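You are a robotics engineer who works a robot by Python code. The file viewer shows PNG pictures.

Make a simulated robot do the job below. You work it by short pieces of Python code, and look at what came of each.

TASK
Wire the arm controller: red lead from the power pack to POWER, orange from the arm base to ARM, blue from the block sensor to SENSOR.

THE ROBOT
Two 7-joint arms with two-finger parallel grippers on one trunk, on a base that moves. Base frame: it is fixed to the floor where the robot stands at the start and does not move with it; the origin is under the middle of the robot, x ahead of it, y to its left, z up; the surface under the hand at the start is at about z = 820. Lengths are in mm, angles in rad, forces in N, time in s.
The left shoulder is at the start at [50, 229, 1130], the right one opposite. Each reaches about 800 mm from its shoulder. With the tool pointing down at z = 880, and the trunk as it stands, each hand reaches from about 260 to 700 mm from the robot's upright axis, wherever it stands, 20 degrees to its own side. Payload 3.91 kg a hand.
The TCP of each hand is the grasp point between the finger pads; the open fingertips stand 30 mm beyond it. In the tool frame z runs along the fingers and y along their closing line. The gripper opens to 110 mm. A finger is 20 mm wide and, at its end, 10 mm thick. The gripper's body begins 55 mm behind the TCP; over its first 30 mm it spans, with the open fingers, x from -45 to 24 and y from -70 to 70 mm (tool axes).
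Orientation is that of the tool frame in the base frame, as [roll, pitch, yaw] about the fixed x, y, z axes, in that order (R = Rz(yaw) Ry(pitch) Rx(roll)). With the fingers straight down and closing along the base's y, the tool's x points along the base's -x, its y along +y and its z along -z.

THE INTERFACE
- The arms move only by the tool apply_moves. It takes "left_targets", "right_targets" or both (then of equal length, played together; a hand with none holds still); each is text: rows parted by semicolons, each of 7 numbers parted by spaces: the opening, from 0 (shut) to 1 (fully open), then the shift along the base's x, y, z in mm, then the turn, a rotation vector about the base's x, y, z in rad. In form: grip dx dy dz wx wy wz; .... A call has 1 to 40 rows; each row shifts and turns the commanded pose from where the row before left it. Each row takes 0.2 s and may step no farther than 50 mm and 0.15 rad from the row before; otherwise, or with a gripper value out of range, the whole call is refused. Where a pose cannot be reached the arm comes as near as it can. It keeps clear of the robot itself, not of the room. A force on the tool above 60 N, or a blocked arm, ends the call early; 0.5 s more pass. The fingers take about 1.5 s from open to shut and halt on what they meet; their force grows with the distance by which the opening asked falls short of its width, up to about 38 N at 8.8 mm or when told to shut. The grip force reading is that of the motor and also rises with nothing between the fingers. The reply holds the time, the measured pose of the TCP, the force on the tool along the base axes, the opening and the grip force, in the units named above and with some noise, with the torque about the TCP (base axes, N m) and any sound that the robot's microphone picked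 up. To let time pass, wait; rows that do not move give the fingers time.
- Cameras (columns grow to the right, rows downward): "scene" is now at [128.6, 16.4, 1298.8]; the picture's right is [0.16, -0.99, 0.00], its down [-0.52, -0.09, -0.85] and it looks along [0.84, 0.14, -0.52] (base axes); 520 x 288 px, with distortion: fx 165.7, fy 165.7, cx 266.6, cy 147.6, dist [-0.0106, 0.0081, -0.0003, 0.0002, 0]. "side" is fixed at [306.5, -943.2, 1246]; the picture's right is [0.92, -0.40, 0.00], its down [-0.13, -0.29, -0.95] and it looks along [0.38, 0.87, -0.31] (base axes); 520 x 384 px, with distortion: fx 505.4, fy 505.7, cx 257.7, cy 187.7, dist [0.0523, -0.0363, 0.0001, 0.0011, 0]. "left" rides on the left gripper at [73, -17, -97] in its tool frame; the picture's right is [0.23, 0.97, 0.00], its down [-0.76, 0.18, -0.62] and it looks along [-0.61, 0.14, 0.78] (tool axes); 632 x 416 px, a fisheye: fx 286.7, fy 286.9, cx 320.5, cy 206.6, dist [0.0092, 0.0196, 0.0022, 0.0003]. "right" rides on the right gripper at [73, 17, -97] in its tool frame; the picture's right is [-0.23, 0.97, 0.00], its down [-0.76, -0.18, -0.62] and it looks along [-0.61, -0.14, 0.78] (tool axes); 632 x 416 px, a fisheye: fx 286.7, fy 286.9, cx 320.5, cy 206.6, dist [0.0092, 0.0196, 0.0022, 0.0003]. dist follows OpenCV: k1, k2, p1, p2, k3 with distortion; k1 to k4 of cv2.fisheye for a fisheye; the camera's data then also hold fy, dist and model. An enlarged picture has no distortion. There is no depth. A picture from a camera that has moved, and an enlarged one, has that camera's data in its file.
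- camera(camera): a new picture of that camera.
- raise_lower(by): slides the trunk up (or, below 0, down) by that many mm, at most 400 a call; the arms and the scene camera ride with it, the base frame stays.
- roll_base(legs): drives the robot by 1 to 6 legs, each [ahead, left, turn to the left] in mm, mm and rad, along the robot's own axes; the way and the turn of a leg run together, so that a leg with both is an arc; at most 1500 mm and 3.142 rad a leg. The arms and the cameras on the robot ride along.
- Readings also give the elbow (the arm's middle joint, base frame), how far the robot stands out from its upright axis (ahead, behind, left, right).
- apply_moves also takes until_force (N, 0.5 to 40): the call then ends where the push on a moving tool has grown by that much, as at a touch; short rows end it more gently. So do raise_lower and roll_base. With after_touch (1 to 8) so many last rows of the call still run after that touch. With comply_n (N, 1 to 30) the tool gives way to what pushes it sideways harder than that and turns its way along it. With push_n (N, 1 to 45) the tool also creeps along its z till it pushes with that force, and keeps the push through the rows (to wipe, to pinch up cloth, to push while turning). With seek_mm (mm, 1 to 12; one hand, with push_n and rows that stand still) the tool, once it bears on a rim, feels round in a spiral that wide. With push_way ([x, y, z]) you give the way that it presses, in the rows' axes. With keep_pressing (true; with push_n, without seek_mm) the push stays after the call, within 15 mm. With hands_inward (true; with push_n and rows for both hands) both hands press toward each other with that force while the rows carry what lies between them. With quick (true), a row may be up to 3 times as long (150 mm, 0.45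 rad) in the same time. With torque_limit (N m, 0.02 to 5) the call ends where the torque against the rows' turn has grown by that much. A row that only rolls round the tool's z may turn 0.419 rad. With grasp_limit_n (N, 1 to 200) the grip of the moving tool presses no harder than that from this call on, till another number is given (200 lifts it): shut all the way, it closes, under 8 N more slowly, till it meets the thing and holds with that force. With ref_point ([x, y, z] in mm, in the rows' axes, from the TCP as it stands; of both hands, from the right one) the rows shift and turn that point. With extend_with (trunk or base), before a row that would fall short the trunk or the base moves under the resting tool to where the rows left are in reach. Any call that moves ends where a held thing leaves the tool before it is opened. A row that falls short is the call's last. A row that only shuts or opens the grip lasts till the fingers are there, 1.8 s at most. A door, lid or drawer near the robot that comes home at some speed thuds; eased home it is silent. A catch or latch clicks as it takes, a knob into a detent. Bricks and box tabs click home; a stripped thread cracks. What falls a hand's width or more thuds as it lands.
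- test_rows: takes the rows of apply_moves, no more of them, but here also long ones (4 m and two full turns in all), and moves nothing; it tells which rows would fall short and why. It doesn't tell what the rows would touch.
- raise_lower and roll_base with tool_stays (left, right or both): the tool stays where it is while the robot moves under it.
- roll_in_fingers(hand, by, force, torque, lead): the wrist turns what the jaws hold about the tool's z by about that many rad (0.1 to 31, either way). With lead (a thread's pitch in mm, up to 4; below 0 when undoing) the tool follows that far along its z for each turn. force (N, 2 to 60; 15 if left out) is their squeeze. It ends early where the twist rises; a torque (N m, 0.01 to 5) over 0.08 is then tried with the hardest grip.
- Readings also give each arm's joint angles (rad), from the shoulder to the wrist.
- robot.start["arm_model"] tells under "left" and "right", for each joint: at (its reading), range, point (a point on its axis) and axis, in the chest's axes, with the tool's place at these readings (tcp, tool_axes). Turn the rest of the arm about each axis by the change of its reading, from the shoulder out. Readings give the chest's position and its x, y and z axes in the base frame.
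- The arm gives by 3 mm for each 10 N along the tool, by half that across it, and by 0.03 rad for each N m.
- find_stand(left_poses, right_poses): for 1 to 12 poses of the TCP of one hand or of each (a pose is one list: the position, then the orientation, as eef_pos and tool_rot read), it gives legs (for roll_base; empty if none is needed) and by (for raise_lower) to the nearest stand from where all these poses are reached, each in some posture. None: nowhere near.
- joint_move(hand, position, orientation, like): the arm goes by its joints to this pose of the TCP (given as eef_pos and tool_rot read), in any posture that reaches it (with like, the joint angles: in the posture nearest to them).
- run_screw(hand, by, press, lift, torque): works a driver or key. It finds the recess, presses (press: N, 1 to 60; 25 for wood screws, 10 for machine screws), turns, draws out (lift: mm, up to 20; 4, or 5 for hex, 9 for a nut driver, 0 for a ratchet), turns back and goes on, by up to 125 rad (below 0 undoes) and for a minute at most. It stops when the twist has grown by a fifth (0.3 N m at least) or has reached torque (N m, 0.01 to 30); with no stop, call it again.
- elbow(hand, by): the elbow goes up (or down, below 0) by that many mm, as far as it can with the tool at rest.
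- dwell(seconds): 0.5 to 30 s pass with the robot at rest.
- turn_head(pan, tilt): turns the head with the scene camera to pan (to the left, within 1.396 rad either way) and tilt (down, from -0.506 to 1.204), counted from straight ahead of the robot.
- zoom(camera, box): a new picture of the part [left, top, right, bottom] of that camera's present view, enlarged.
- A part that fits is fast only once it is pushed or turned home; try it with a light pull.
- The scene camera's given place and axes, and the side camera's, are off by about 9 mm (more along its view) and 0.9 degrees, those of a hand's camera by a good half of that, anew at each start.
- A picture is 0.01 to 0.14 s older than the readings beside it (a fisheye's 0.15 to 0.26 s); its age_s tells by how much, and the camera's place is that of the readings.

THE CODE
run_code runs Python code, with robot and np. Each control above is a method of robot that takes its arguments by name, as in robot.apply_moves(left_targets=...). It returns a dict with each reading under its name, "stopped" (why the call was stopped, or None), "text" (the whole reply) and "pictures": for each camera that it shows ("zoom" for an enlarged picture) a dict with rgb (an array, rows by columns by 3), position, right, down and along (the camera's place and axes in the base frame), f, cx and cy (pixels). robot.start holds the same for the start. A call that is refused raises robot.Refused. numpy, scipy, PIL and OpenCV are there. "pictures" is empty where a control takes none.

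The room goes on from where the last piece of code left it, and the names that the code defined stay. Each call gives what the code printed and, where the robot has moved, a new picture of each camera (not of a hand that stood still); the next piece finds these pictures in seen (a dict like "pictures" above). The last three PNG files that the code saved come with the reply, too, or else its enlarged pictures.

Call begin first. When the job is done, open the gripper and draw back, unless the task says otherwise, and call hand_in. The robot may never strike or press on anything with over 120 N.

Request:
begin()

```text
The code runs in /workdir/runs/start0.
t: 0.0
left_eef_pos: [499.1, 117.1, 1117.8]
left_tool_rot: [-3.139, 0.001, 3.141]
left_force: [0.3, -0.4, -0.8]
left_wrist_torque: [-0.05, -0.03, 0.03]
left_grip_width: 109.9
left_grasp_force: 0.1
left_joint angles: [1.737, 0.414, -1.237, 1.375, -1.489, 1.991, -2.136]
left_elbow: [336.0, 333.4, 1184.2]
right_eef_pos: [411.0, -270.4, 1168.3]
right_tool_rot: [-3.141, -0.001, -3.141]
right_force: [0.0, 0.4, -0.5]
right_wrist_torque: [-0.04, 0.03, 0.0]
right_grip_width: 110.4
right_grasp_force: 0.0
right_joint angles: [-0.358, 2.436, 0.628, 1.714, -0.77, 1.543, -2.576]
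right_elbow: [151.5, -421.2, 1351.5]
trunk travel left (down, up): [-350.0, 153.0]
robot x, y, heading: [-4.7, 1.3, 0.002]
stands out: [547.0, 295.0, 408.0, 496.0]
chest position: [-0.4, 0.4, 1130.1]
chest axes: [[1.0, 0.0, 0.0], [0.0, 1.0, 0.0], [0.0, 0.0, 1.0]]
head pan, tilt: [0.164, 0.552]
at 0 s; pictures: scene, right, left, side
```

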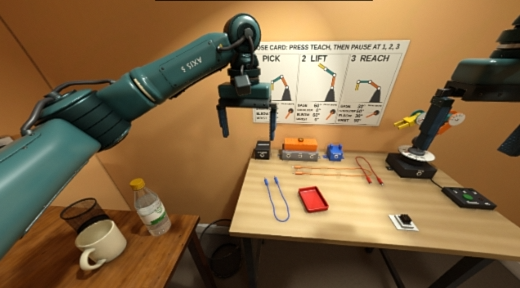

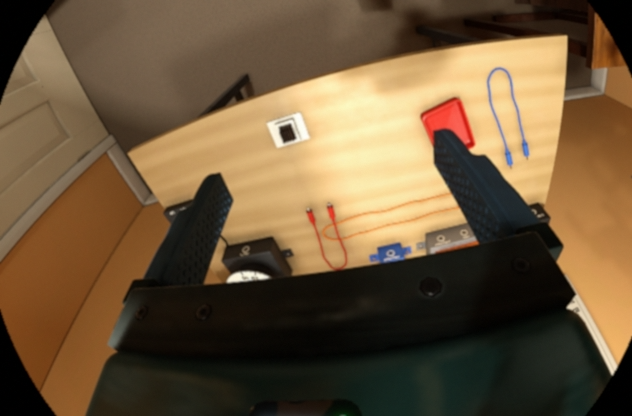

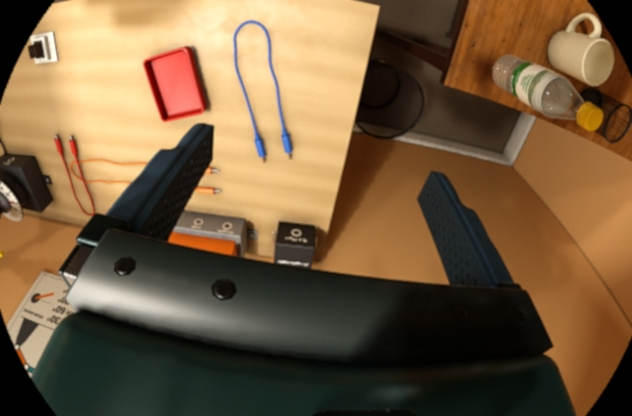

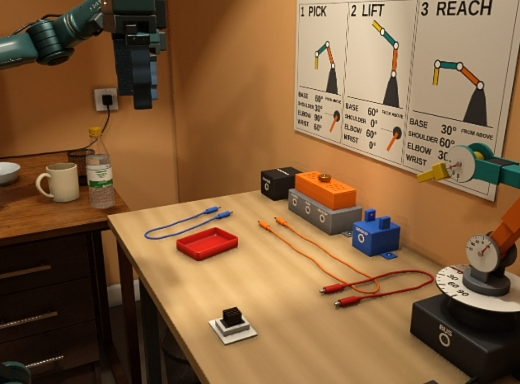

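```python
import numpy as np, cv2
from PIL import Image
print(robot.start.keys())
for k,v in robot.start['pictures'].items():
    print(k,{a:(b if a!='rgb' else b.shape) for a,b in v.items()})
print(robot.start['arm_model'])
r=robot.zoom(camera='scene',box=[245,125,355,185])
Image.fromarray(r['pictures']['zoom']['rgb']).save('a.png')
print({a:(b if a!='rgb' else b.shape) for a,b in r['pictures']['zoom'].items()})
r=robot.zoom(camera='side',box=[250,150,420,280])
Image.fromarray(r['pictures']['zoom']['rgb']).save('b.png')
r=robot.zoom(camera='scene',box=[340,125,500,225])
Image.fromarray(r['pictures']['zoom']['rgb']).save('c.png')
```

```text
dict_keys(['stopped', 'text', 't', 'left_eef_pos', 'left_tool_rot', 'left_force', 'left_wrist_torque', 'left_grip_width', 'left_grasp_force', 'left_joint angles', 'left_elbow', 'right_eef_pos', 'right_tool_rot', 'right_force', 'right_wrist_torque', 'right_grip_width', 'right_grasp_force', 'right_joint angles', 'right_elbow', 'trunk travel left (down, up)', 'robot x, y, heading', 'stands out', 'chest position', 'chest axes', 'head pan, tilt', 'pictures', 'arm_model'])
scene {'position': array([ 128.6,   16.4, 1298.8]), 'right': array([ 0.163 , -0.9866,  0.    ]), 'down': array([-0.5163, -0.0853, -0.8521]), 'along': array([ 0.8407,  0.1389, -0.5233]), 'f': 165.7, 'cx': 266.6, 'cy': 147.6, 'fy': 165.7, 'dist': array([-0.0106,  0.0081, -0.0003,  0.0002,  0.    ]), 'model': 'radial', 'age_s': 0.038, 'rgb': (288, 520, 3)}
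right {'position': array([ 338.6, -254.8, 1265.5]), 'right': array([2.286e-01, 9.735e-01, 5.000e-04]), 'down': array([ 0.7621, -0.1794,  0.6221]), 'along': array([ 0.6057, -0.1418, -0.783 ]), 'f': 286.7, 'cx': 320.5, 'cy': 206.6, 'fy': 286.9, 'dist': array([0.0092, 0.0196, 0.0022, 0.0003]), 'model': 'fisheye', 'age_s': 0.174, 'rgb': (416, 632, 3)}
left {'position': array([ 427.4,   98.9, 1215.1]), 'right': array([-2.276e-01,  9.738e-01, -3.000e-04]), 'down': array([0.7625, 0.1784, 0.6218]), 'along': array([ 0.6056,  0.1414, -0.7831]), 'f': 286.7, 'cx': 320.5, 'cy': 206.6, 'fy': 286.9, 'dist': array([0.0092, 0.0196, 0.0022, 0.0003]), 'model': 'fisheye', 'age_s': 0.158, 'rgb': (416, 632, 3)}
side {'position': array([ 306.5, -943.2, 1246. ]), 'right': array([ 0.9162, -0.4007,  0.    ]), 'down': array([-0.1252, -0.2863, -0.9499]), 'along': array([ 0.3807,  0.8703, -0.3124]), 'f': 505.4, 'cx': 257.7, 'cy': 187.7, 'fy': 505.7, 'dist': array([ 0.0523, -0.0363,  0.0001,  0.0011,  0.    ]), 'model': 'radial', 'age_s': 0.049, 'rgb': (384, 520, 3)}
{'left': {'at': [1.7373, 0.41417, -1.23779, 1.37567, -1.48946, 1.99072, -2.13698], 'range': [[-1.15192, 2.96706], [-0.40143, 2.56563], [-2.56563, 2.56563], [0.03491, 2.51327], [-2.86234, 2.86234], [-2.00713, 2.00713], [-3.00197, 3.00197]], 'point': [[50.0, 164.6, 0.0], [50.0, 229.0, 0.0], [134.0, 266.4, 14.1], [336.3, 336.4, 54.8], [399.8, 273.7, 95.4], [499.7, 116.5, 178.5], [499.7, 116.5, 123.5]], 'axis': [[0.0, -1.0, 0.0], [-0.1658, 0.0, 0.9862], [-0.9028, -0.4024, -0.1518], [0.2864, -0.2993, -0.9102], [-0.4898, 0.7707, -0.4076], [0.844, 0.5364, -0.0001], [0.0001, 0.0, 1.0]], 'slides': [False, False, False, False, False, False, False], 'tcp': [499.7, 116.5, -11.5], 'tool_axes': [[-1.0, 0.0001, 0.0001], [0.0001, 1.0, 0.0], [-0.0001, 0.0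, -1.0]]}, 'right': {'at': [-0.35727, 2.43631, 0.62902, 1.71356, -0.77039, 1.54287, -2.57576], 'range': [[-1.15192, 2.96706], [-0.40143, 2.56563], [-2.56563, 2.56563], [0.03491, 2.51327], [-2.86234, 2.86234], [-2.00713, 2.00713], [-3.00197, 3.00197]], 'point': [[50.0, -164.6, 0.0], [50.0, -229.0, 0.0], [74.8, -289.3, 66.3], [150.4, -421.0, 222.6], [239.2, -381.1, 234.3], [411.4, -271.8, 228.7], [411.3, -271.8, 173.7]], 'axis': [[0.0, -1.0, 0.0], [-0.9369, 0.0, 0.3497], [0.2663, -0.6482, 0.7134], [-0.368, 0.6157, 0.6968], [0.844, 0.5357, -0.0276], [-0.5359, 0.8443, 0.0008], [-0.0002, 0.0009, -1.0]], 'slides': [False, False, False, False, False, False, False], 'tcp': [411.3, -271.7, 38.7], 'tool_axes': [[-1.0, 0.0003, 0.0002], [0.0003, 1.0, 0.0009], [-0.0002, 0.0009, -1.0]]}}
{'position': array([ 128.6,   16.4, 1298.8]), 'right': array([ 0.163 , -0.9866,  0.    ]), 'down': array([-0.5163, -0.0853, -0.8521]), 'along': array([ 0.8407,  0.1389, -0.5233]), 'f': 781.4, 'cx': 102.0, 'cy': 109.2, 'age_s': 0.038, 'rgb': (289, 520, 3)}
at 0 s; pictures: a.png, b.png, c.png
```

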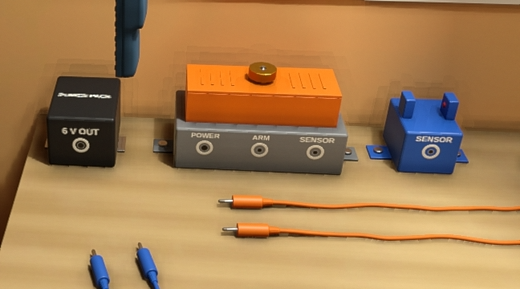

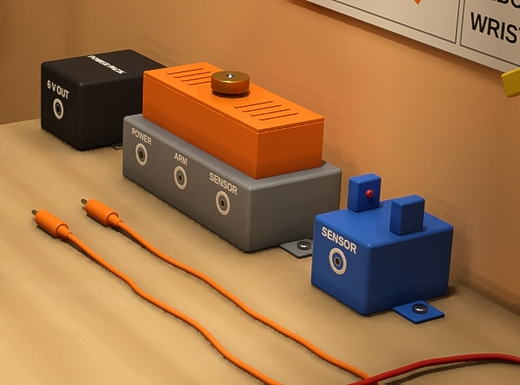

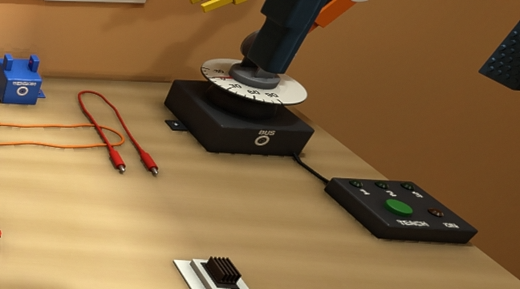

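```python
from scipy.spatial.transform import Rotation as Rot
np.set_printoptions(precision=1,suppress=True,linewidth=160)
def ray(p,u,v):
    fx=p['f']; fy=p.get('fy',fx)
    K=np.array([[fx,0,p['cx']],[0,fy,p['cy']],[0,0,1.]])
    pt=np.array([[[u,v]]],float)
    m=p.get('model')
    if m=='fisheye':
        xd=(u-p['cx'])/fx; yd=(v-p['cy'])/fy
        td=np.hypot(xd,yd); k=p['dist']; t=td
        for i in range(30):
            t=td/(1+k[0]*t**2+k[1]*t**4+k[2]*t**6+k[3]*t**8)
        s=np.sin(t)/max(td,1e-9)
        c=np.array([xd*s,yd*s,np.cos(t)])
    elif m=='radial':
        x,y=cv2.undistortPoints(pt,K,np.array(p['dist']))[0,0]; c=np.array([x,y,1])
    else:
        c=np.array([(u-p['cx'])/fx,(v-p['cy'])/fy,1])
    d=c[0]*np.array(p['right'])+c[1]*np.array(p['down'])+c[2]*np.array(p['along'])
    return np.array(p['position'],float),d/np.linalg.norm(d)
def onz(p,u,v,z):
    o,d=ray(p,u,v); return o+d*(z-o[2])/d[2]
def onx(p,u,v,x):
    o,d=ray(p,u,v); return o+d*(x-o[0])/d[0]
def proj(p,X):
    X=np.array(X,float)-p['position']
    c=np.array([X@p['right'],X@p['down'],X@p['along']])
    fx=p['f']; fy=p.get('fy',fx); m=p.get('model')
    if m=='fisheye':
        r=np.hypot(c[0],c[1]); t=np.arctan2(r,c[2]); k=p['dist']
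        td=t*(1+k[0]*t**2+k[1]*t**4+k[2]*t**6+k[3]*t**8)
        return np.array([p['cx']+fx*td*c[0]/max(r,1e-9),p['cy']+fy*td*c[1]/max(r,1e-9)])
    x,y=c[0]/c[2],c[1]/c[2]
    if m=='radial':
        k1,k2,p1,p2,k3=p['dist']; r2=x*x+y*y; s=1+k1*r2+k2*r2*r2+k3*r2**3
        x,y=x*s+2*p1*x*y+p2*(r2+2*x*x), y*s+p1*(r2+2*y*y)+2*p2*x*y
    return np.array([p['cx']+fx*x,p['cy']+fy*y])
def tri(obs):
    A=np.zeros((3,3));b=np.zeros(3);rs=[]
    for p,u,v in obs:
        o,d=ray(p,u,v);M=np.eye(3)-np.outer(d,d);A+=M;b+=M@o;rs.append((o,M))
    X=np.linalg.solve(A,b)
    return X,np.array([np.linalg.norm(M@(X-o)) for o,M in rs])
def zoom(cam,box,name=None):
    p=robot.zoom(camera=cam,box=[int(round(b)) for b in box])['pictures']['zoom']
    if name: Image.fromarray(p['rgb']).save(name)
    return p
za=zoom('scene',[245,125,355,185]); zb=zoom('side',[250,150,420,280])
for n,a,b in [('pack',(80,146),(58,108)),('POWER',(205,148),(141,154)),('ARM',(260,150),(181,177)),('SENS',(315,152),(223,203)),('sensor',(431,152),(337,261)),('otip1',(219,201),(83,202)),('otip2',(223,230),(33,212))]:
    print(n,tri([(za,*a),(zb,*b)]))
S=robot.start['pictures']
print('bus',tri([(S['scene'],420,173),(S['side'],445,339)]))
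zl=zoom('left',[200,0,360,180],'a.png')
zr=zoom('right',[200,170,440,300],'b.png')
zs=zoom('side',[300,250,520,384],'c.png')
```

```text
pack (array([803.1, 150.7, 844.2]), array([11.1, 11.1]))
POWER (array([815. ,  20.5, 845.9]), array([9.2, 9.2]))
ARM (array([819. , -35.9, 846.3]), array([8.7, 8.7]))
SENS (array([822.5, -91.7, 846.4]), array([7.7, 7.7]))
sensor (array([ 838.7, -208.8,  847.3]), array([6.6, 6.6]))
otip1 (array([756.9,   2.3, 822.8]), array([8.6, 8.6]))
otip2 (array([713.2,  -3. , 823.5]), array([9.1, 9.1]))
bus (array([ 752.7, -522.7,  853.6]), array([2., 2.]))
at 0 s; pictures: a.png, b.png, c.png
```

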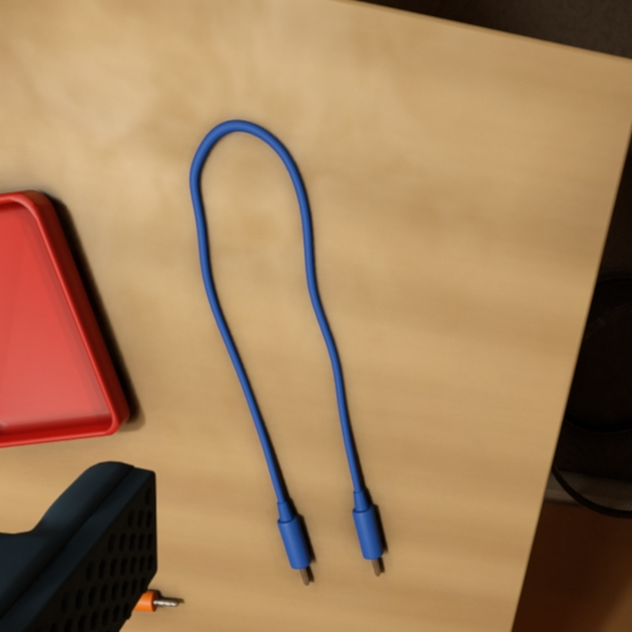

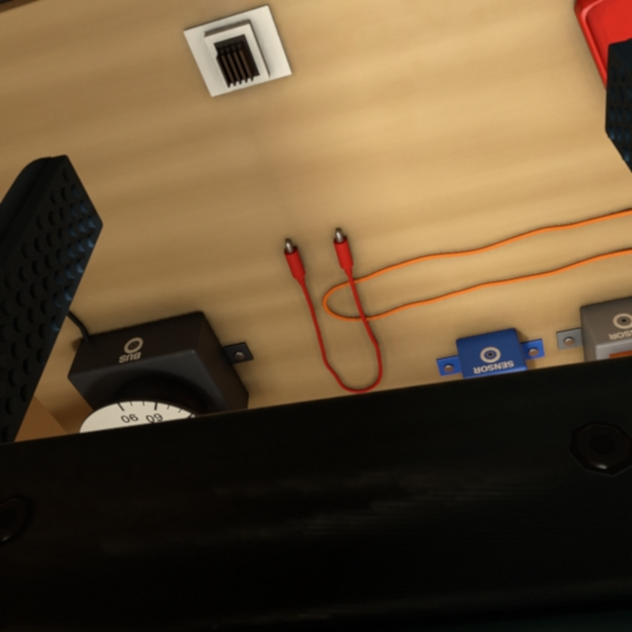

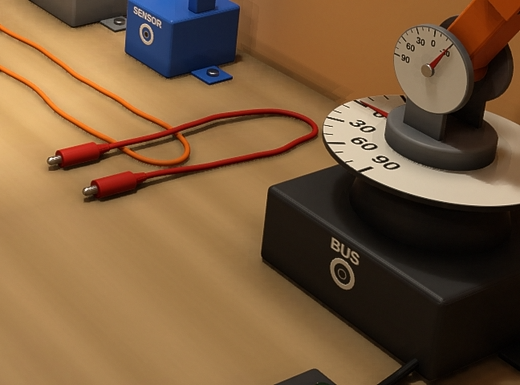

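```python
for n,uv in [('FL',(229,234)),('F',(400,250)),('FR',(519,260)),('BL',(253,148)),('tray',(314,199)),('sink',(403,222)),('pend',(468,198))]:
    print(n,onz(S['scene'],*uv,820))
for n,uv in [('FL',(380,5)),('BL',(325,260))]:
    print('L',n,onz(S['left'],*uv,820))
for n,uv in [('FL',(567,36)),('F',(300,80)),('FR',(128,152))]:
    print('R',n,onz(S['right'],*uv,820))
for n,uv in [('tip1',(307,584)),('front1',(302,567)),('back1',(289,519)),('tip2',(379,575)),('front2',(374,557)),('back2',(365,508)),('loop',(238,125))]:
    print('blue',n,onz(zl,*uv,826))
for n,uv in [('tip1',(288,239)),('back1',(300,278)),('tip2',(338,229)),('back2',(347,268)),('loop',(360,390)),('oloop',(324,300))]:
    print('red',n,onz(zr,*uv,826))
r=robot.turn_head(pan=0,tilt=1.2)
print(r['text'])
p=robot.camera(camera='scene')['pictures']['scene']; Image.fromarray(p['rgb']).resize((1040,576),Image.LANCZOS).save('a.png')
```

```text
FL [392.2 174.  820. ]
F [ 425.6 -306.9  820. ]
FR [ 455.3 -591.3  820. ]
BL [881.5 216.6 820. ]
tray [570.2 -87.1 820. ]
sink [ 520.5 -360.4  820. ]
pend [ 668.2 -645.9  820. ]
L FL [397.5 169.5 820. ]
L BL [869.7 211.9 820. ]
R FL [408.9 175.6 820. ]
R F [ 433.2 -309.3  820. ]
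R FR [ 459.9 -677.6  820. ]
blue tip1 [662.4  63.4 826. ]
blue front1 [651.9  59.5 826. ]
blue back1 [624.   49.5 826. ]
blue tip2 [647.  103.3 826. ]
blue front2 [636.2  98.7 826. ]
blue back2 [608.1  89.2 826. ]
blue loop [455.5  13.2 826. ]
red tip1 [ 672.4 -357.4  826. ]
red back1 [ 716.  -358.3  826. ]
red tip2 [ 671.7 -315.5  826. ]
red back2 [ 714.1 -316.9  826. ]
red loop [ 873.3 -336.6  826. ]
red oloop [ 745.9 -344.1  826. ]
t: 1.4
left_eef_pos: [499.1, 117.1, 1117.8]
left_tool_rot: [-3.139, 0.001, 3.141]
left_force: [0.4, -0.5, 0.3]
left_wrist_torque: [0.01, 0.03, 0.0]
left_grip_width: 109.9
left_grasp_force: 0.1
left_joint angles: [1.737, 0.414, -1.237, 1.375, -1.489, 1.991, -2.136]
left_elbow: [336.0, 333.4, 1184.2]
right_eef_pos: [411.0, -270.4, 1168.3]
right_tool_rot: [3.14, -0.001, -3.141]
right_force: [0.1, -0.9, 0.4]
right_wrist_torque: [-0.02, 0.01, -0.01]
right_grip_width: 110.4
right_grasp_force: 0.0
right_joint angles: [-0.358, 2.436, 0.628, 1.714, -0.77, 1.543, -2.576]
right_elbow: [151.5, -421.2, 1351.5]
trunk travel left (down, up): [-350.0, 153.0]
robot x, y, heading: [-4.7, 1.3, 0.002]
stands out: [547.0, 295.0, 408.0, 496.0]
chest position: [-0.4, 0.4, 1130.1]
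chest axes: [[1.0, 0.0, 0.0], [0.0, 1.0, 0.0], [0.0, 0.0, 1.0]]
head pan, tilt: [0.0, 1.199]
at 1 s; pictures: scene, side, a.png
```

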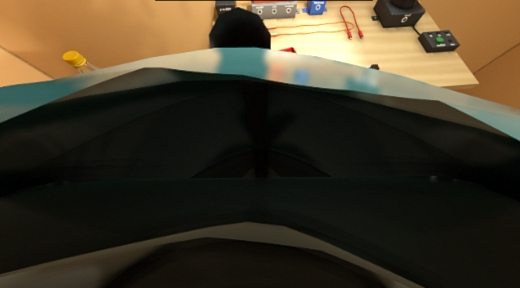

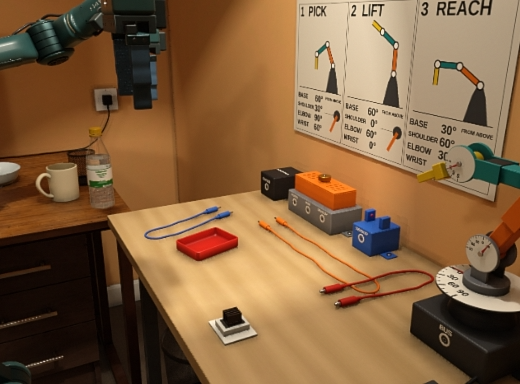

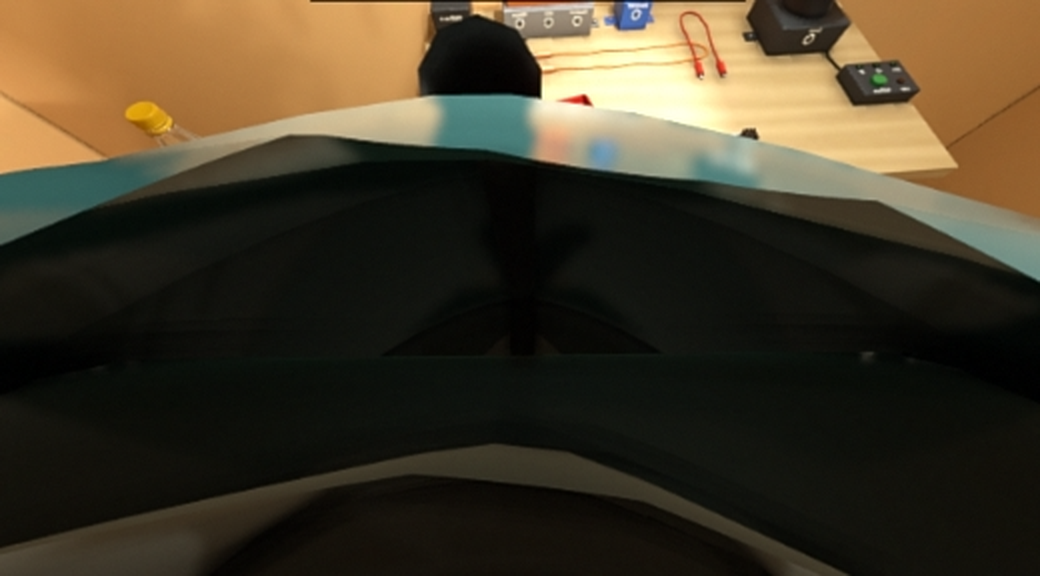

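```python
st={}
def upd(r):
    for k,v in r.items():
        if k not in('pictures','text'): st[k]=v
    return r
upd(robot.turn_head(pan=0,tilt=0.6))
def pose(h):
    return np.array(st[h+'_eef_pos'],float),Rot.from_euler('xyz',st[h+'_tool_rot']).as_matrix()
R0=np.diag([-1.,1,-1])
def Rz(a): return Rot.from_rotvec([0,0,a]).as_matrix()
def Ry(a): return Rot.from_rotvec([0,a,0]).as_matrix()
def Rx(a): return Rot.from_rotvec([a,0,0]).as_matrix()
def Rt(yaw,tilt=0):
    # tilt>0: fingers point forward (towards heading)
    return Rz(yaw)@Ry(-tilt)@R0
G={'left':1.0,'right':1.0}
def rows(g,d,w,step=30,astep=0.12,n=None):
    d=np.array(d,float);w=np.array(w,float)
    if n is None: n=max(1,int(np.ceil(np.linalg.norm(d)/step)),int(np.ceil(np.linalg.norm(w)/astep)))
    return [[g,*(d/n),*(w/n)]]*n
def txt(rs): return '; '.join(' '.join('%.5f'%x for x in r) for r in rs)
def show(h):
    P,R=pose(h)
    print(h,'t',st['t'],'P',P,'rot',[round(x,3) for x in st[h+'_tool_rot']],'F',st[h+'_force'],'T',st[h+'_wrist_torque'],'w',st[h+'_grip_width'],'gf',st[h+'_grasp_force'],'stop',st.get('stopped'))
last={}
def run(h,rs,quiet=False,**kw):
    r=upd(robot.apply_moves(**{h+'_targets':txt(rs)},**kw)); last['r']=r
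    extra=[l for l in r['text'].split('\n') if not any(l.startswith(k) for k in ('t:','left_','right_','trunk travel','robot x','stands out','chest','head pan'))]
    if not quiet: show(h)
    if extra and not quiet: print('   ',extra)
    return r
def rel(h,d=(0,0,0),w=(0,0,0),g=None,step=30,astep=0.12,hold=0,n=None,**kw):
    if g is not None: G[h]=g
    return run(h,rows(G[h],d,w,step,astep,n)+[[G[h],0,0,0,0,0,0]]*hold,**kw)
def delta(h,P=None,R=None):
    P0,Rr=pose(h)
    d=np.zeros(3) if P is None else np.array(P,float)-P0
    w=np.zeros(3) if R is None else Rot.from_matrix(R@Rr.T).as_rotvec()
    return d,w
def goto(h,P=None,R=None,**kw):
    d,w=delta(h,P,R); return rel(h,d,w,**kw)
def test(h,wps):
    P0,Rr=pose(h); rs=[]
    for P,R in wps:
        rs.append([G[h],*(np.array(P,float)-P0),*Rot.from_matrix(R@Rr.T).as_rotvec()]); P0,Rr=np.array(P,float),R
    r=robot.test_rows(**{h+'_targets':txt(rs)}); print(r['text']); return r
def cam(c,name=None,s=1):
    p=robot.camera(camera=c)['pictures'][c]
    if name:
        im=Image.fromarray(p['rgb']); im.resize((im.width*s,im.height*s),Image.LANCZOS).save(name)
    return p
test('right',[([411,-270,1168],Rt(0,-0.7))])
goto('right',[400,-270,1140],Rt(0,-0.7))
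```

```text
right hand would fall short: row 1 (row 1: joint 2, 6 at its end (1 is at the shoulder); short by 1.0 mm and 0.175 rad; the last pose is in reach with the trunk moved by 50.0 mm; with extend_with the robot looks for a place from which the rows are in reach)
right t 4.5 P [ 398.8 -271.  1141.4] rot [3.139, -0.629, 3.141] F [0.6, 0.4, -0.3] T [-0.04, 0.03, -0.01] w 110.4 gf 0.0 stop None
    ['right hand out of reach, approached as far as the arm can: row 6 (row 6: joint 2, 6 at its end (1 is at the shoulder); short by 1.0 mm and 0.07 rad)', "right joints allow a turn about the tool's z of: [5.585, -0.349]"]
at 4 s; pictures: scene, right, side
```

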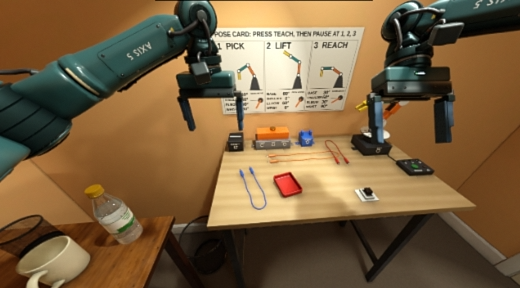

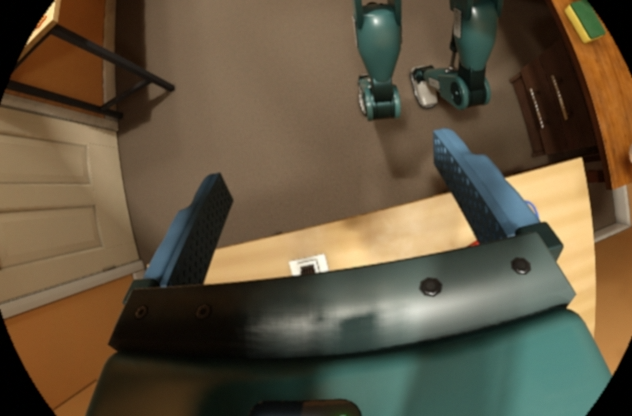

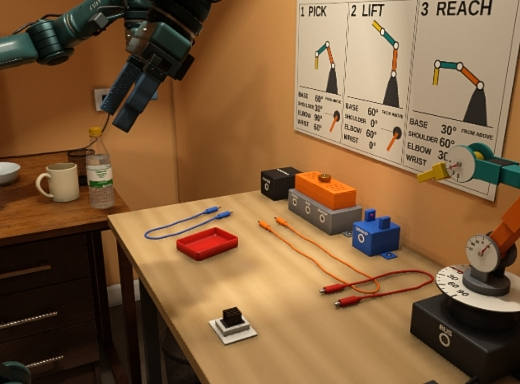

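```python
p=seen['right']
z=zoom('right',[330,0,530,140],'a.png')
for uv in [(380,120),(425,108),(470,108)]:
    print(uv,[onz(p,*uv,zz) for zz in (0,100,300,500)])
def P6(P,R): return [*map(float,P),*map(float,Rot.from_matrix(R).as_euler('xyz'))]
print(robot.find_stand(right_poses=[P6([700,-316,855],Rt(np.pi)),P6([785,20,875],Rt(0.07))])['text'])
print(robot.find_stand(left_poses=[P6([775,150,875],Rt(0.07)),P6([785,20,875],Rt(0.07))])['text'])
print(onz(seen['scene'],222,283,0),onz(seen['scene'],370,283,0), onz(seen['scene'],213,230,800), onz(seen['scene'],440,216,800))
```

```text
(380, 120) [array([104.2, -97. ,   0. ]), array([ 127.4, -109.4,  100. ]), array([ 173.9, -134.3,  300. ]), array([ 220.3, -159.1,  500. ])]
(425, 108) [array([ 82.9, 119.6,  -0. ]), array([107.8,  90.1, 100. ]), array([157.6,  30.9, 300. ]), array([207.4, -28.2, 500. ])]
(470, 108) [array([111.8, 339.9,  -0. ]), array([134.4, 292.9, 100. ]), array([179.7, 198.9, 300. ]), array([224.9, 104.9, 500. ])]
legs: [[150.0, 75.0, 0.0], [0.0, 0.0, 0.524]]
by: -100.0
legs: [[225.0, -150.0, 0.0], [0.0, 0.0, -0.262]]
by: 0.0
[502.2 281.3   0. ] [ 502.7 -651.6    0. ] [401.6 163.7 800. ] [ 448.8 -569.8  800. ]
at 4 s; pictures: scene, side, a.png
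```

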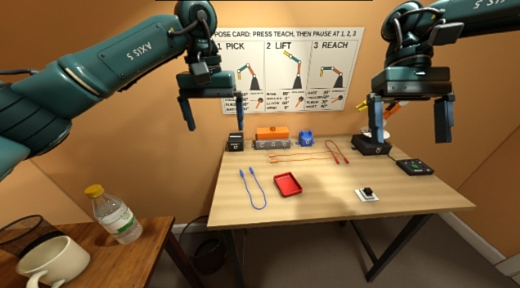

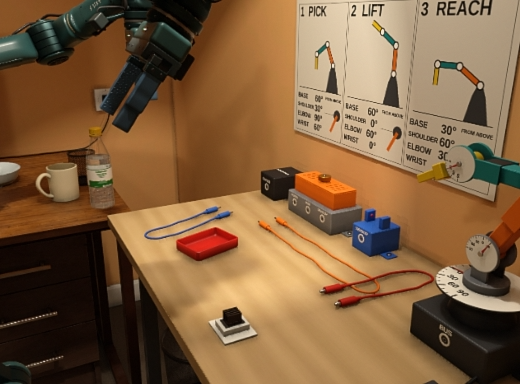

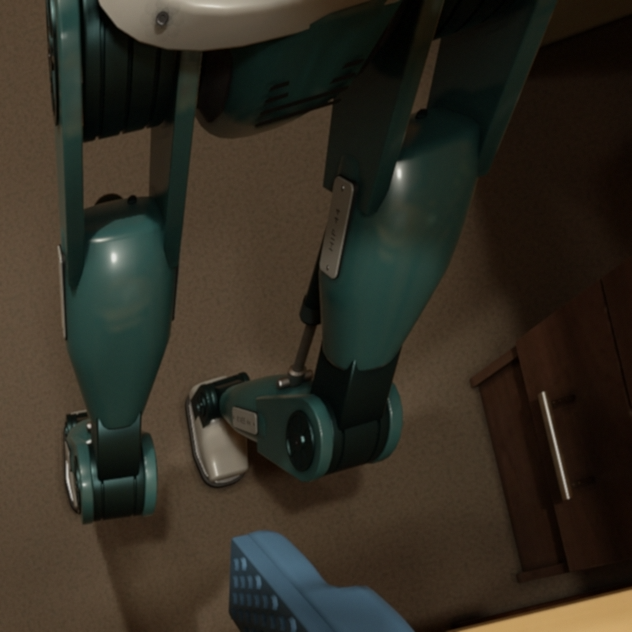

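```python
goto('right',[380,-290,1130],Rt(0,0))
z1=zoom('scene',[370,70,500,190],'a.png') if False else None
print(tri([(S['scene'],395,125),(S['side'],419,178)]))
print(tri([(S['scene'],457,119),(S['side'],519,170)]))
AM=robot.start['arm_model']
def fk(h,q):
    m=AM[h]; T=np.eye(4); pts=[]
    for i in range(7):
        a=np.array(m['axis'][i]);a/=np.linalg.norm(a);p=np.array(m['point'][i])
        pts.append((T[:3,:3]@p+T[:3,3],T[:3,:3]@a))
        R=Rot.from_rotvec(a*(q[i]-m['at'][i])).as_matrix()
        Ti=np.eye(4);Ti[:3,:3]=R;Ti[:3,3]=p-R@p
        T=T@Ti
    return T[:3,:3]@np.array(m['tcp'])+T[:3,3],T[:3,:3]@np.array(m['tool_axes']).T,pts
from scipy.optimize import least_squares
def ik(h,P,R,base,q0,margin=0.03):
    # base=(x,y,heading,chest z)
    Rb=Rz(base[2]); Pc=Rb.T@(np.array(P,float)-[base[0],base[1],base[3]]); Rc=Rb.T@R
    rg=np.array(AM[h]['range']); lo=rg[:,0]+margin; hi=rg[:,1]-margin
    q0=np.clip(q0,lo+1e-3,hi-1e-3)
    def f(q):
        p,r,_=fk(h,q); return np.r_[(p-Pc)/100,Rot.from_matrix(r@Rc.T).as_rotvec()*2,0.005*(q-q0)]
    s=least_squares(f,q0,bounds=(lo,hi))
    p,r,pts=fk(h,s.x)
    return s.x,np.linalg.norm(p-Pc),np.linalg.norm(Rot.from_matrix(r@Rc.T).as_rotvec()),Rb@pts[3][0]+[base[0],base[1],base[3]]
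print(fk('right',st['right_joint angles'])[0]+st['chest position'],pose('right')[0])
for h in('right','left'):
  for base in [(200,-150,0.07,1130),(220,-50,0.07,1130),(220,100,0.07,1130)]:
    print(h,base)
    for n,P,R in [('redA',[700,-316,855],Rt(np.pi)),('pack',[772,150,875],Rt(.07)),('POWER',[785,20,875],Rt(.07)),('sensor',[808,-211,875],Rt(.07)),('BUS',[720,-525,880],Rt(.07))]:
        q,e,ea,el=ik(h,P,R,base,np.array(st[h+'_joint angles']))
        print('  ',n,' '.join('%.2f'%x for x in q),round(e,1),round(ea,3),el)
```

```text
right t 6.2 P [ 381.1 -289.8 1128.4] rot [-3.138, -0.005, 3.141] F [0.4, 0.7, 0.3] T [0.01, 0.01, 0.03] w 110.4 gf 0.0 stop None
    ["right joints allow a turn about the tool's z of: [5.76, -0.524]"]
(array([ 807.6, -387.4, 1029.9]), array([2.5, 2.5]))
(array([ 788.1, -560.1, 1082.2]), array([5.6, 5.6]))
[ 381.  -290.  1128.5] [ 381.1 -289.8 1128.4]
right (200, -150, 0.07, 1130)
   redA -0.93 2.54 0.22 1.90 -2.83 -0.25 -2.97 30.3 0.982 [ 495.3 -532.2 1268.3]
   pack -1.12 2.54 1.04 1.96 -1.42 0.47 -1.86 328.1 0.729 [ 519.5 -520.  1235.6]
   POWER -1.12 2.54 0.97 1.89 -1.37 0.56 -1.98 233.6 0.605 [ 519.6 -520.5 1234.5]
   sensor -1.12 2.54 0.82 1.66 -1.24 0.75 -2.30 101.7 0.338 [ 519.8 -522.1 1231.9]
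   BUS -1.08 2.22 0.60 1.46 -1.17 1.07 -2.85 0.0 0.0 [ 463.7 -601.7 1207.2]
right (220, -50, 0.07, 1130)
   redA -0.89 2.54 0.02 1.79 -2.83 -0.43 -2.97 11.1 0.992 [ 508.3 -436.  1275.3]
   pack -1.12 2.54 1.00 1.95 -1.40 0.55 -1.90 244.8 0.621 [ 539.6 -420.3 1234.9]
   POWER -1.12 2.54 0.93 1.85 -1.35 0.66 -2.04 158.6 0.471 [ 539.7 -421.  1233.6]
   sensor -1.12 2.54 0.72 1.55 -1.15 0.86 -2.46 49.9 0.184 [ 539.8 -423.2 1230.3]
   BUS -1.12 1.97 0.74 1.40 -1.36 1.19 -2.97 6.2 0.058 [ 432.5 -545.1 1174.9]
right (220, 100, 0.07, 1130)
   redA -1.12 2.54 -0.19 1.12 -2.83 -1.08 -2.97 35.4 0.988 [ 534.  -287.7 1221.9]
   pack -1.12 2.54 0.92 1.86 -1.34 0.68 -2.04 141.4 0.434 [ 539.7 -271.1 1233.5]
   POWER -1.12 2.54 0.82 1.71 -1.25 0.81 -2.25 74.3 0.26 [ 539.8 -272.1 1231.8]
   sensor -1.12 2.54 0.47 1.27 -0.86 0.93 -2.91 12.2 0.048 [ 539.1 -276.7 1226.7]
   BUS -1.12 1.88 0.70 1.23 -1.55 1.11 -2.97 34.6 0.33 [ 407.8 -408.9 1162. ]
left (200, -150, 0.07, 1130)
   redA 1.37 -0.37 -1.57 0.76 -1.76 1.39 1.07 21.2 0.099 [ 518.4  -29.7 1074.6]
   pack 1.38 0.57 -1.42 1.06 -1.73 1.53 -2.66 0.0 0.0 [ 489.5  251.5 1081. ]
   POWER 1.40 0.29 -1.45 0.97 -1.75 1.53 -2.47 0.0 0.0 [ 526.6  172.9 1079.8]
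   sensor 1.45 -0.37 -1.57 0.33 -1.66 1.38 -2.44 21.2 0.099 [ 521.8  -29.4 1095.7]
   BUS 1.36 -0.37 -1.57 0.94 -1.81 0.98 -1.81 137.8 0.539 [ 517.9  -29.7 1071.9]
left (220, -50, 0.07, 1130)
   redA 1.34 -0.37 -1.57 0.93 -1.81 1.22 1.24 65.5 0.29 [ 536.4   70.2 1065.2]
   pack 1.37 0.46 -1.44 1.22 -1.75 1.55 -2.40 0.0 0.0 [ 525.7  322.1 1075.6]
   POWER 1.40 0.11 -1.47 0.96 -1.76 1.54 -2.29 0.0 0.0 [ 558.2  216.8 1078.3]
   sensor 1.43 -0.37 -1.57 0.57 -1.70 1.27 -2.19 47.8 0.216 [ 541.3   70.5 1091.3]
   BUS 1.31 -0.37 -1.57 1.03 -1.89 0.83 -1.72 201.9 0.696 [ 534.3   70.1 1056.9]
left (220, 100, 0.07, 1130)
   redA 1.27 -0.37 -1.57 1.02 -1.91 0.93 1.35 156.9 0.588 [ 531.2  219.8 1046.2]
   pack 1.39 0.09 -1.47 1.01 -1.76 1.54 -2.23 0.0 0.0 [ 558.5  361.3 1076.8]
   POWER 1.44 -0.37 -1.57 0.45 -1.67 1.44 -2.32 8.5 0.04 [ 541.6  220.6 1093.8]
   sensor 1.39 -0.37 -1.57 0.77 -1.77 1.01 -1.98 120.8 0.484 [ 539.3  220.4 1079.3]
   BUS 1.24 -0.37 -1.57 1.07 -1.98 0.64 -1.65 322.0 0.889 [ 528.7  219.7 1038.4]
at 6 s; pictures: scene, right, side
```

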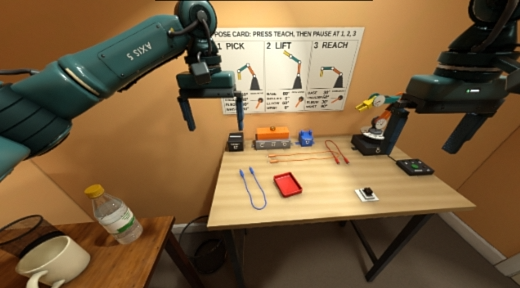

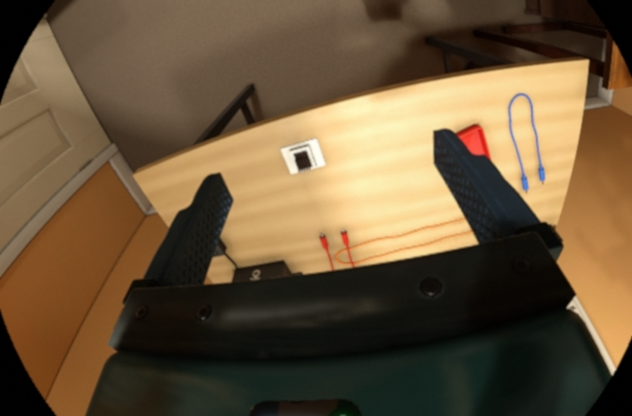

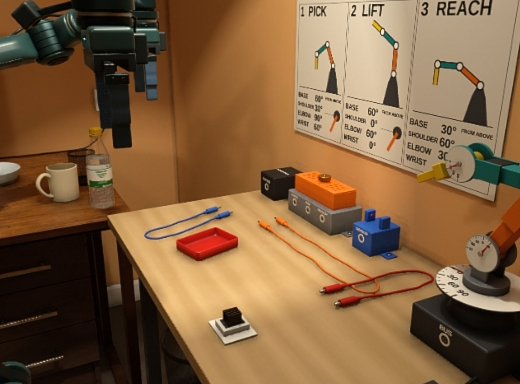

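```python
qL=np.array(st['left_joint angles'])
for base in [(200,-200,0.0,1130),(220,-220,0.0,1130),(200,-220,0,1080),(200,-150,-0.2,1100),(200,-260,0.07,1100)]:
    print(base)
    for n,P,R,q7 in [('redA',[700,-316,855],Rt(np.pi),1),('redB',[700,-358,855],Rt(np.pi),1),('pack',[772,150,875],Rt(.07),-2.4),('POWER',[785,20,875],Rt(.07),-2.4),('sensor',[808,-211,875],Rt(.07),-2.4),('or',[750,-20,855],Rt(1.6),-1)]:
        q0=qL.copy();q0[6]=q7
        q,e,ea,el=ik('left',P,R,base,q0)
        print('  ',n,' '.join('%.2f'%x for x in q),round(e,1),round(ea,3),el)
rng=np.random.default_rng(0)
rg=np.array(AM['right']['range'])
for i in range(12):
    q,e,ea,el=ik('right',[720,-525,880],Rt(.07),(200,-220,0,1100),rng.uniform(rg[:,0],rg[:,1]))
    if e<1: print(' '.join('%.2f'%x for x in q),round(e,1),round(ea,3),el)
```

```text
(200, -200, 0.0, 1130)
   redA 1.36 -0.23 -1.53 0.84 -1.79 1.50 1.08 0.0 0.0 [ 540.6  -62.3 1069.2]
   redB 1.38 -0.37 -1.57 0.66 -1.73 1.45 1.04 5.4 0.025 [ 526.6 -102.2 1077.4]
   pack 1.36 0.76 -1.40 1.11 -1.72 1.52 -2.74 0.0 0.0 [ 482.6  229.4 1082.8]
   POWER 1.37 0.53 -1.42 1.11 -1.75 1.54 -2.49 0.0 0.0 [ 523.2  167.2 1077.6]
   sensor 1.44 -0.30 -1.47 0.21 -1.73 1.48 -2.56 0.0 0.0 [ 537.9  -82.4 1095.3]
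   or 1.31 0.54 -1.42 1.30 -1.79 1.53 -0.79 0.0 0.0 [ 518.2  170.6 1062.6]
(220, -220, 0.0, 1130)
   redA 1.35 -0.11 -1.52 1.07 -1.80 1.53 1.18 0.0 0.0 [ 568.1  -46.4 1062.6]
   redB 1.36 -0.28 -1.53 0.86 -1.79 1.51 1.14 0.0 0.0 [ 556.1  -95.1 1068.4]
   pack 1.34 0.86 -1.40 1.20 -1.71 1.52 -2.73 0.0 0.0 [ 483.   230.4 1083.9]
   POWER 1.35 0.63 -1.41 1.24 -1.75 1.54 -2.47 0.0 0.0 [ 527.4  174.5 1076.4]
   sensor 1.41 -0.03 -1.47 0.72 -1.76 1.52 -2.32 0.0 0.0 [ 575.6  -21.2 1083.1]
   or 1.30 0.63 -1.42 1.42 -1.79 1.53 -0.76 0.0 0.0 [ 522.9  176.2 1062.2]
(200, -220, 0, 1080)
   redA 1.44 -0.14 -1.48 0.99 -1.74 1.59 1.12 0.0 0.0 [ 551.7  -54.6 1041.9]
   redB 1.45 -0.31 -1.49 0.76 -1.73 1.57 1.06 0.0 0.0 [ 537.  -105.4 1048. ]
   pack 1.44 0.80 -1.38 1.10 -1.70 1.62 -2.78 0.0 0.0 [ 479.2  217.  1053.5]
   POWER 1.45 0.57 -1.39 1.14 -1.71 1.63 -2.52 0.0 0.0 [ 519.6  160.4 1049.8]
   sensor 1.51 -0.12 -1.44 0.52 -1.72 1.58 -2.44 0.0 0.0 [ 554.8  -49.  1064. ]
   or 1.39 0.59 -1.39 1.35 -1.74 1.62 -0.81 0.0 0.0 [ 514.2  166.1 1035.1]
(200, -150, -0.2, 1100)
   redA 1.40 -0.08 -1.48 0.97 -1.77 1.56 1.24 0.0 0.0 [ 583.3  -39.1 1051.1]
   redB 1.42 -0.27 -1.49 0.68 -1.75 1.54 1.15 0.0 0.0 [ 559.2  -92.8 1058.9]
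   pack 1.36 1.07 -1.38 1.43 -1.67 1.56 -2.52 0.0 0.0 [ 506.   290.  1069.7]
   POWER 1.38 0.78 -1.37 1.39 -1.72 1.60 -2.28 0.0 0.0 [ 560.4  219.7 1058.5]
   sensor 1.46 0.07 -1.44 0.73 -1.74 1.57 -2.21 0.0 0.0 [ 597.4    3.5 1068. ]
   or 1.32 0.76 -1.38 1.54 -1.75 1.58 -0.58 0.0 0.0 [ 561.3  214.  1045.4]
(200, -260, 0.07, 1100)
   redA 1.40 -0.12 -1.49 1.03 -1.76 1.57 1.07 0.0 0.0 [ 538.6  -62.5 1050.4]
   redB 1.41 -0.27 -1.51 0.84 -1.75 1.55 1.04 0.0 0.0 [ 530.1 -110.2 1055.5]
   pack 1.43 0.68 -1.40 0.89 -1.71 1.57 -2.94 0.0 0.0 [ 472.   168.9 1068.3]
   POWER 1.43 0.50 -1.41 1.00 -1.73 1.58 -2.65 0.0 0.0 [ 502.7  123.3 1064. ]
   sensor 1.48 -0.16 -1.46 0.45 -1.72 1.55 -2.54 0.0 0.0 [ 539.9  -75.4 1075.3]
   or 1.37 0.55 -1.41 1.24 -1.75 1.57 -0.93 0.0 0.0 [ 492.9  135.6 1048.6]
2.09 -0.28 2.54 1.48 -2.29 -0.94 -0.77 0.0 0.0 [ 519.2 -374.9 1236.2]
2.01 -0.37 2.37 1.48 -2.11 -1.04 -0.86 0.0 0.0 [ 521.8 -349.4 1212.7]
0.92 0.66 -0.61 1.48 -2.16 1.98 -2.77 0.0 0.0 [ 460.4 -630.9  961.6]
1.26 0.86 -1.20 1.48 -1.78 1.68 -2.64 0.0 0.0 [ 458.9 -671.2 1041.2]
1.73 0.86 -1.90 1.48 -1.45 1.37 -2.62 0.0 0.0 [ 464.2 -672.3 1127.2]
0.92 0.66 -0.61 1.48 0.98 -1.98 0.38 0.0 0.0 [ 460.2 -631.1  961.6]
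1.12 0.81 -0.98 1.48 1.24 -1.79 0.48 0.0 0.0 [ 458.5 -661.7 1011.6]
1.71 0.87 -1.88 1.48 -1.46 1.38 -2.62 0.0 0.0 [ 463.9 -672.9 1124.1]
at 6 s; pictures: none, as the robot has not moved
```

```python
q,e,ea,el=ik('right',[380,-330,1120],Rt(0),(0,0,0,1130),np.array([1.6,0.8,-1.3,1.7,-1.5,1.9,-2.1]))
print(q,e,ea,el)
try:
    r=upd(robot.joint_move(hand='right',position=[380,-330,1120],orientation=P6([0,0,0],Rt(0))[3:],like=[float(x) for x in q]))
    print(r['text'])
except robot.Refused as ex: print(ex)
r=upd(robot.roll_base(legs=[[0,-220,0],[150,0,0]])); print(r['text'])
```

```text
[ 2.   1.2 -1.5  1.9 -1.3  2.  -2.4] 0.0013740765626800281 7.28629090443031e-06 [ 172.9 -508.8 1185.6]
t: 11.1
left_eef_pos: [499.2, 117.2, 1118.1]
left_tool_rot: [-3.139, 0.001, 3.141]
left_force: [-0.6, 0.4, -0.5]
left_wrist_torque: [0.03, -0.01, -0.02]
left_grip_width: 109.9
left_grasp_force: 0.2
left_joint angles: [1.738, 0.41, -1.229, 1.37, -1.492, 2.0, -2.138]
left_elbow: [333.1, 334.4, 1183.6]
right_eef_pos: [380.3, -329.1, 1119.8]
right_tool_rot: [-3.14, 0.0, 3.141]
right_force: [-0.1, 0.2, -0.8]
right_wrist_torque: [0.02, -0.01, 0.0]
right_grip_width: 110.4
right_grasp_force: 0.1
right_joint angles: [1.981, 1.182, -1.456, 1.888, -1.25, 1.984, -2.358]
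right_elbow: [172.3, -508.1, 1187.3]
trunk travel left (down, up): [-350.0, 153.0]
robot x, y, heading: [-4.7, 1.3, 0.002]
stands out: [547.0, 295.0, 407.0, 572.0]
chest position: [1.2, 0.6, 1127.0]
chest axes: [[1.0, 0.0, -0.0001], [0.0, 1.0, -0.0002], [0.0001, 0.0002, 1.0]]
head pan, tilt: [0.0, 0.602]
t: 14.9
left_eef_pos: [650.0, -102.5, 1118.5]
left_tool_rot: [-3.139, 0.001, 3.139]
left_force: [-0.8, 0.7, -0.2]
left_wrist_torque: [0.0, -0.01, 0.0]
left_grip_width: 109.9
left_grasp_force: 0.1
left_joint angles: [1.737, 0.41, -1.229, 1.37, -1.494, 2.0, -2.138]
left_elbow: [487.0, 119.1, 1184.0]
right_eef_pos: [530.7, -548.7, 1119.0]
right_tool_rot: [3.141, 0.0, 3.139]
right_force: [0.3, 0.1, -0.2]
right_wrist_torque: [-0.03, -0.01, 0.0]
right_grip_width: 110.4
right_grasp_force: 0.0
right_joint angles: [1.979, 1.183, -1.454, 1.887, -1.25, 1.984, -2.36]
right_elbow: [321.5, -726.4, 1184.2]
trunk travel left (down, up): [-348.0, 155.0]
robot x, y, heading: [146.4, -220.2, -0.002]
stands out: [547.0, 295.0, 407.0, 572.0]
chest position: [150.0, -218.2, 1127.3]
chest axes: [[1.0, -0.0015, -0.0004], [0.0015, 1.0, 0.0], [0.0004, 0.0, 1.0]]
head pan, tilt: [0.0, 0.602]
at 15 s; pictures: scene, right, left, side
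```

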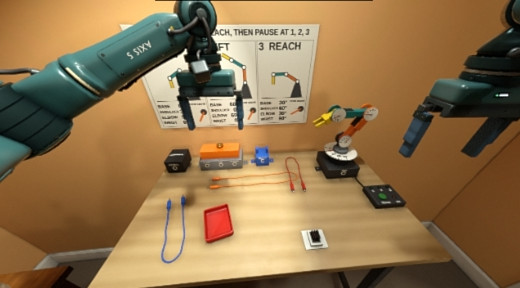

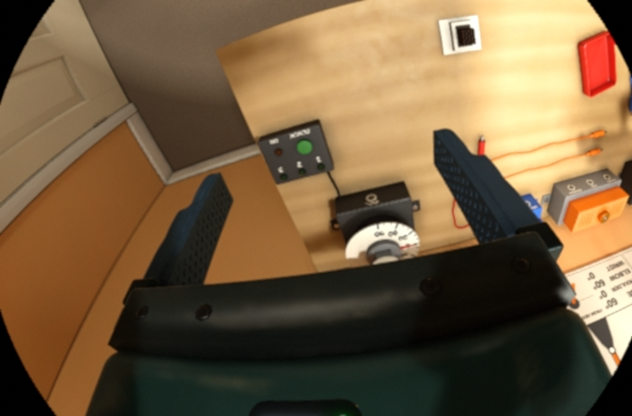

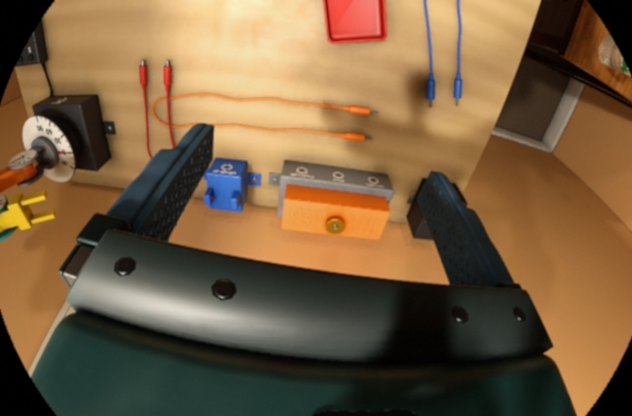

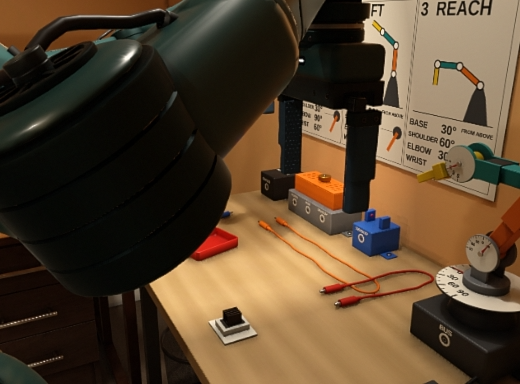

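```python
goto('right',[430,-520,1150],Rt(0))
goto('left',[600,-60,1050],Rt(0))
r=upd(robot.roll_base(legs=[[62,0,0]])); print(r['stopped'],st['robot x, y, heading'])
goto('left',[740,-30,930],Rt(0.07))
p=cam('left')
c=proj(p,[819,-36,846]); print(c)
z=zoom('left',[c[0]-110,c[1]-110,c[0]+110,c[1]+110],'a.png')
```

```text
right t 16.1 P [ 428.2 -520.2 1149.6] rot [-3.141, 0.003, 3.138] F [-0.4, 1.1, 0.1] T [0.01, 0.04, -0.01] w 110.4 gf 0.0 stop None
    ["right joints allow a turn about the tool's z of: [5.236, -0.873]"]
left t 17.3 P [ 598.8  -60.  1050.3] rot [-3.139, 0.002, 3.139] F [0.5, -0.4, 0.1] T [0.0, -0.04, 0.04] w 109.9 gf 0.0 stop None
    ["left joints allow a turn about the tool's z of: [0.873, -5.061]"]
None [211.6, -218.5, -0.0]
left t 20.2 P [739.6 -31.7 928.8] rot [3.141, 0.001, -3.071] F [-0.1, 0.7, -0.3] T [0.0, 0.0, 0.06] w 109.9 gf 0.0 stop None
    ["left joints allow a turn about the tool's z of: [0.698, -5.236]"]
[286.9 212.1]
at 20 s; pictures: scene, right, left, side, a.png
```

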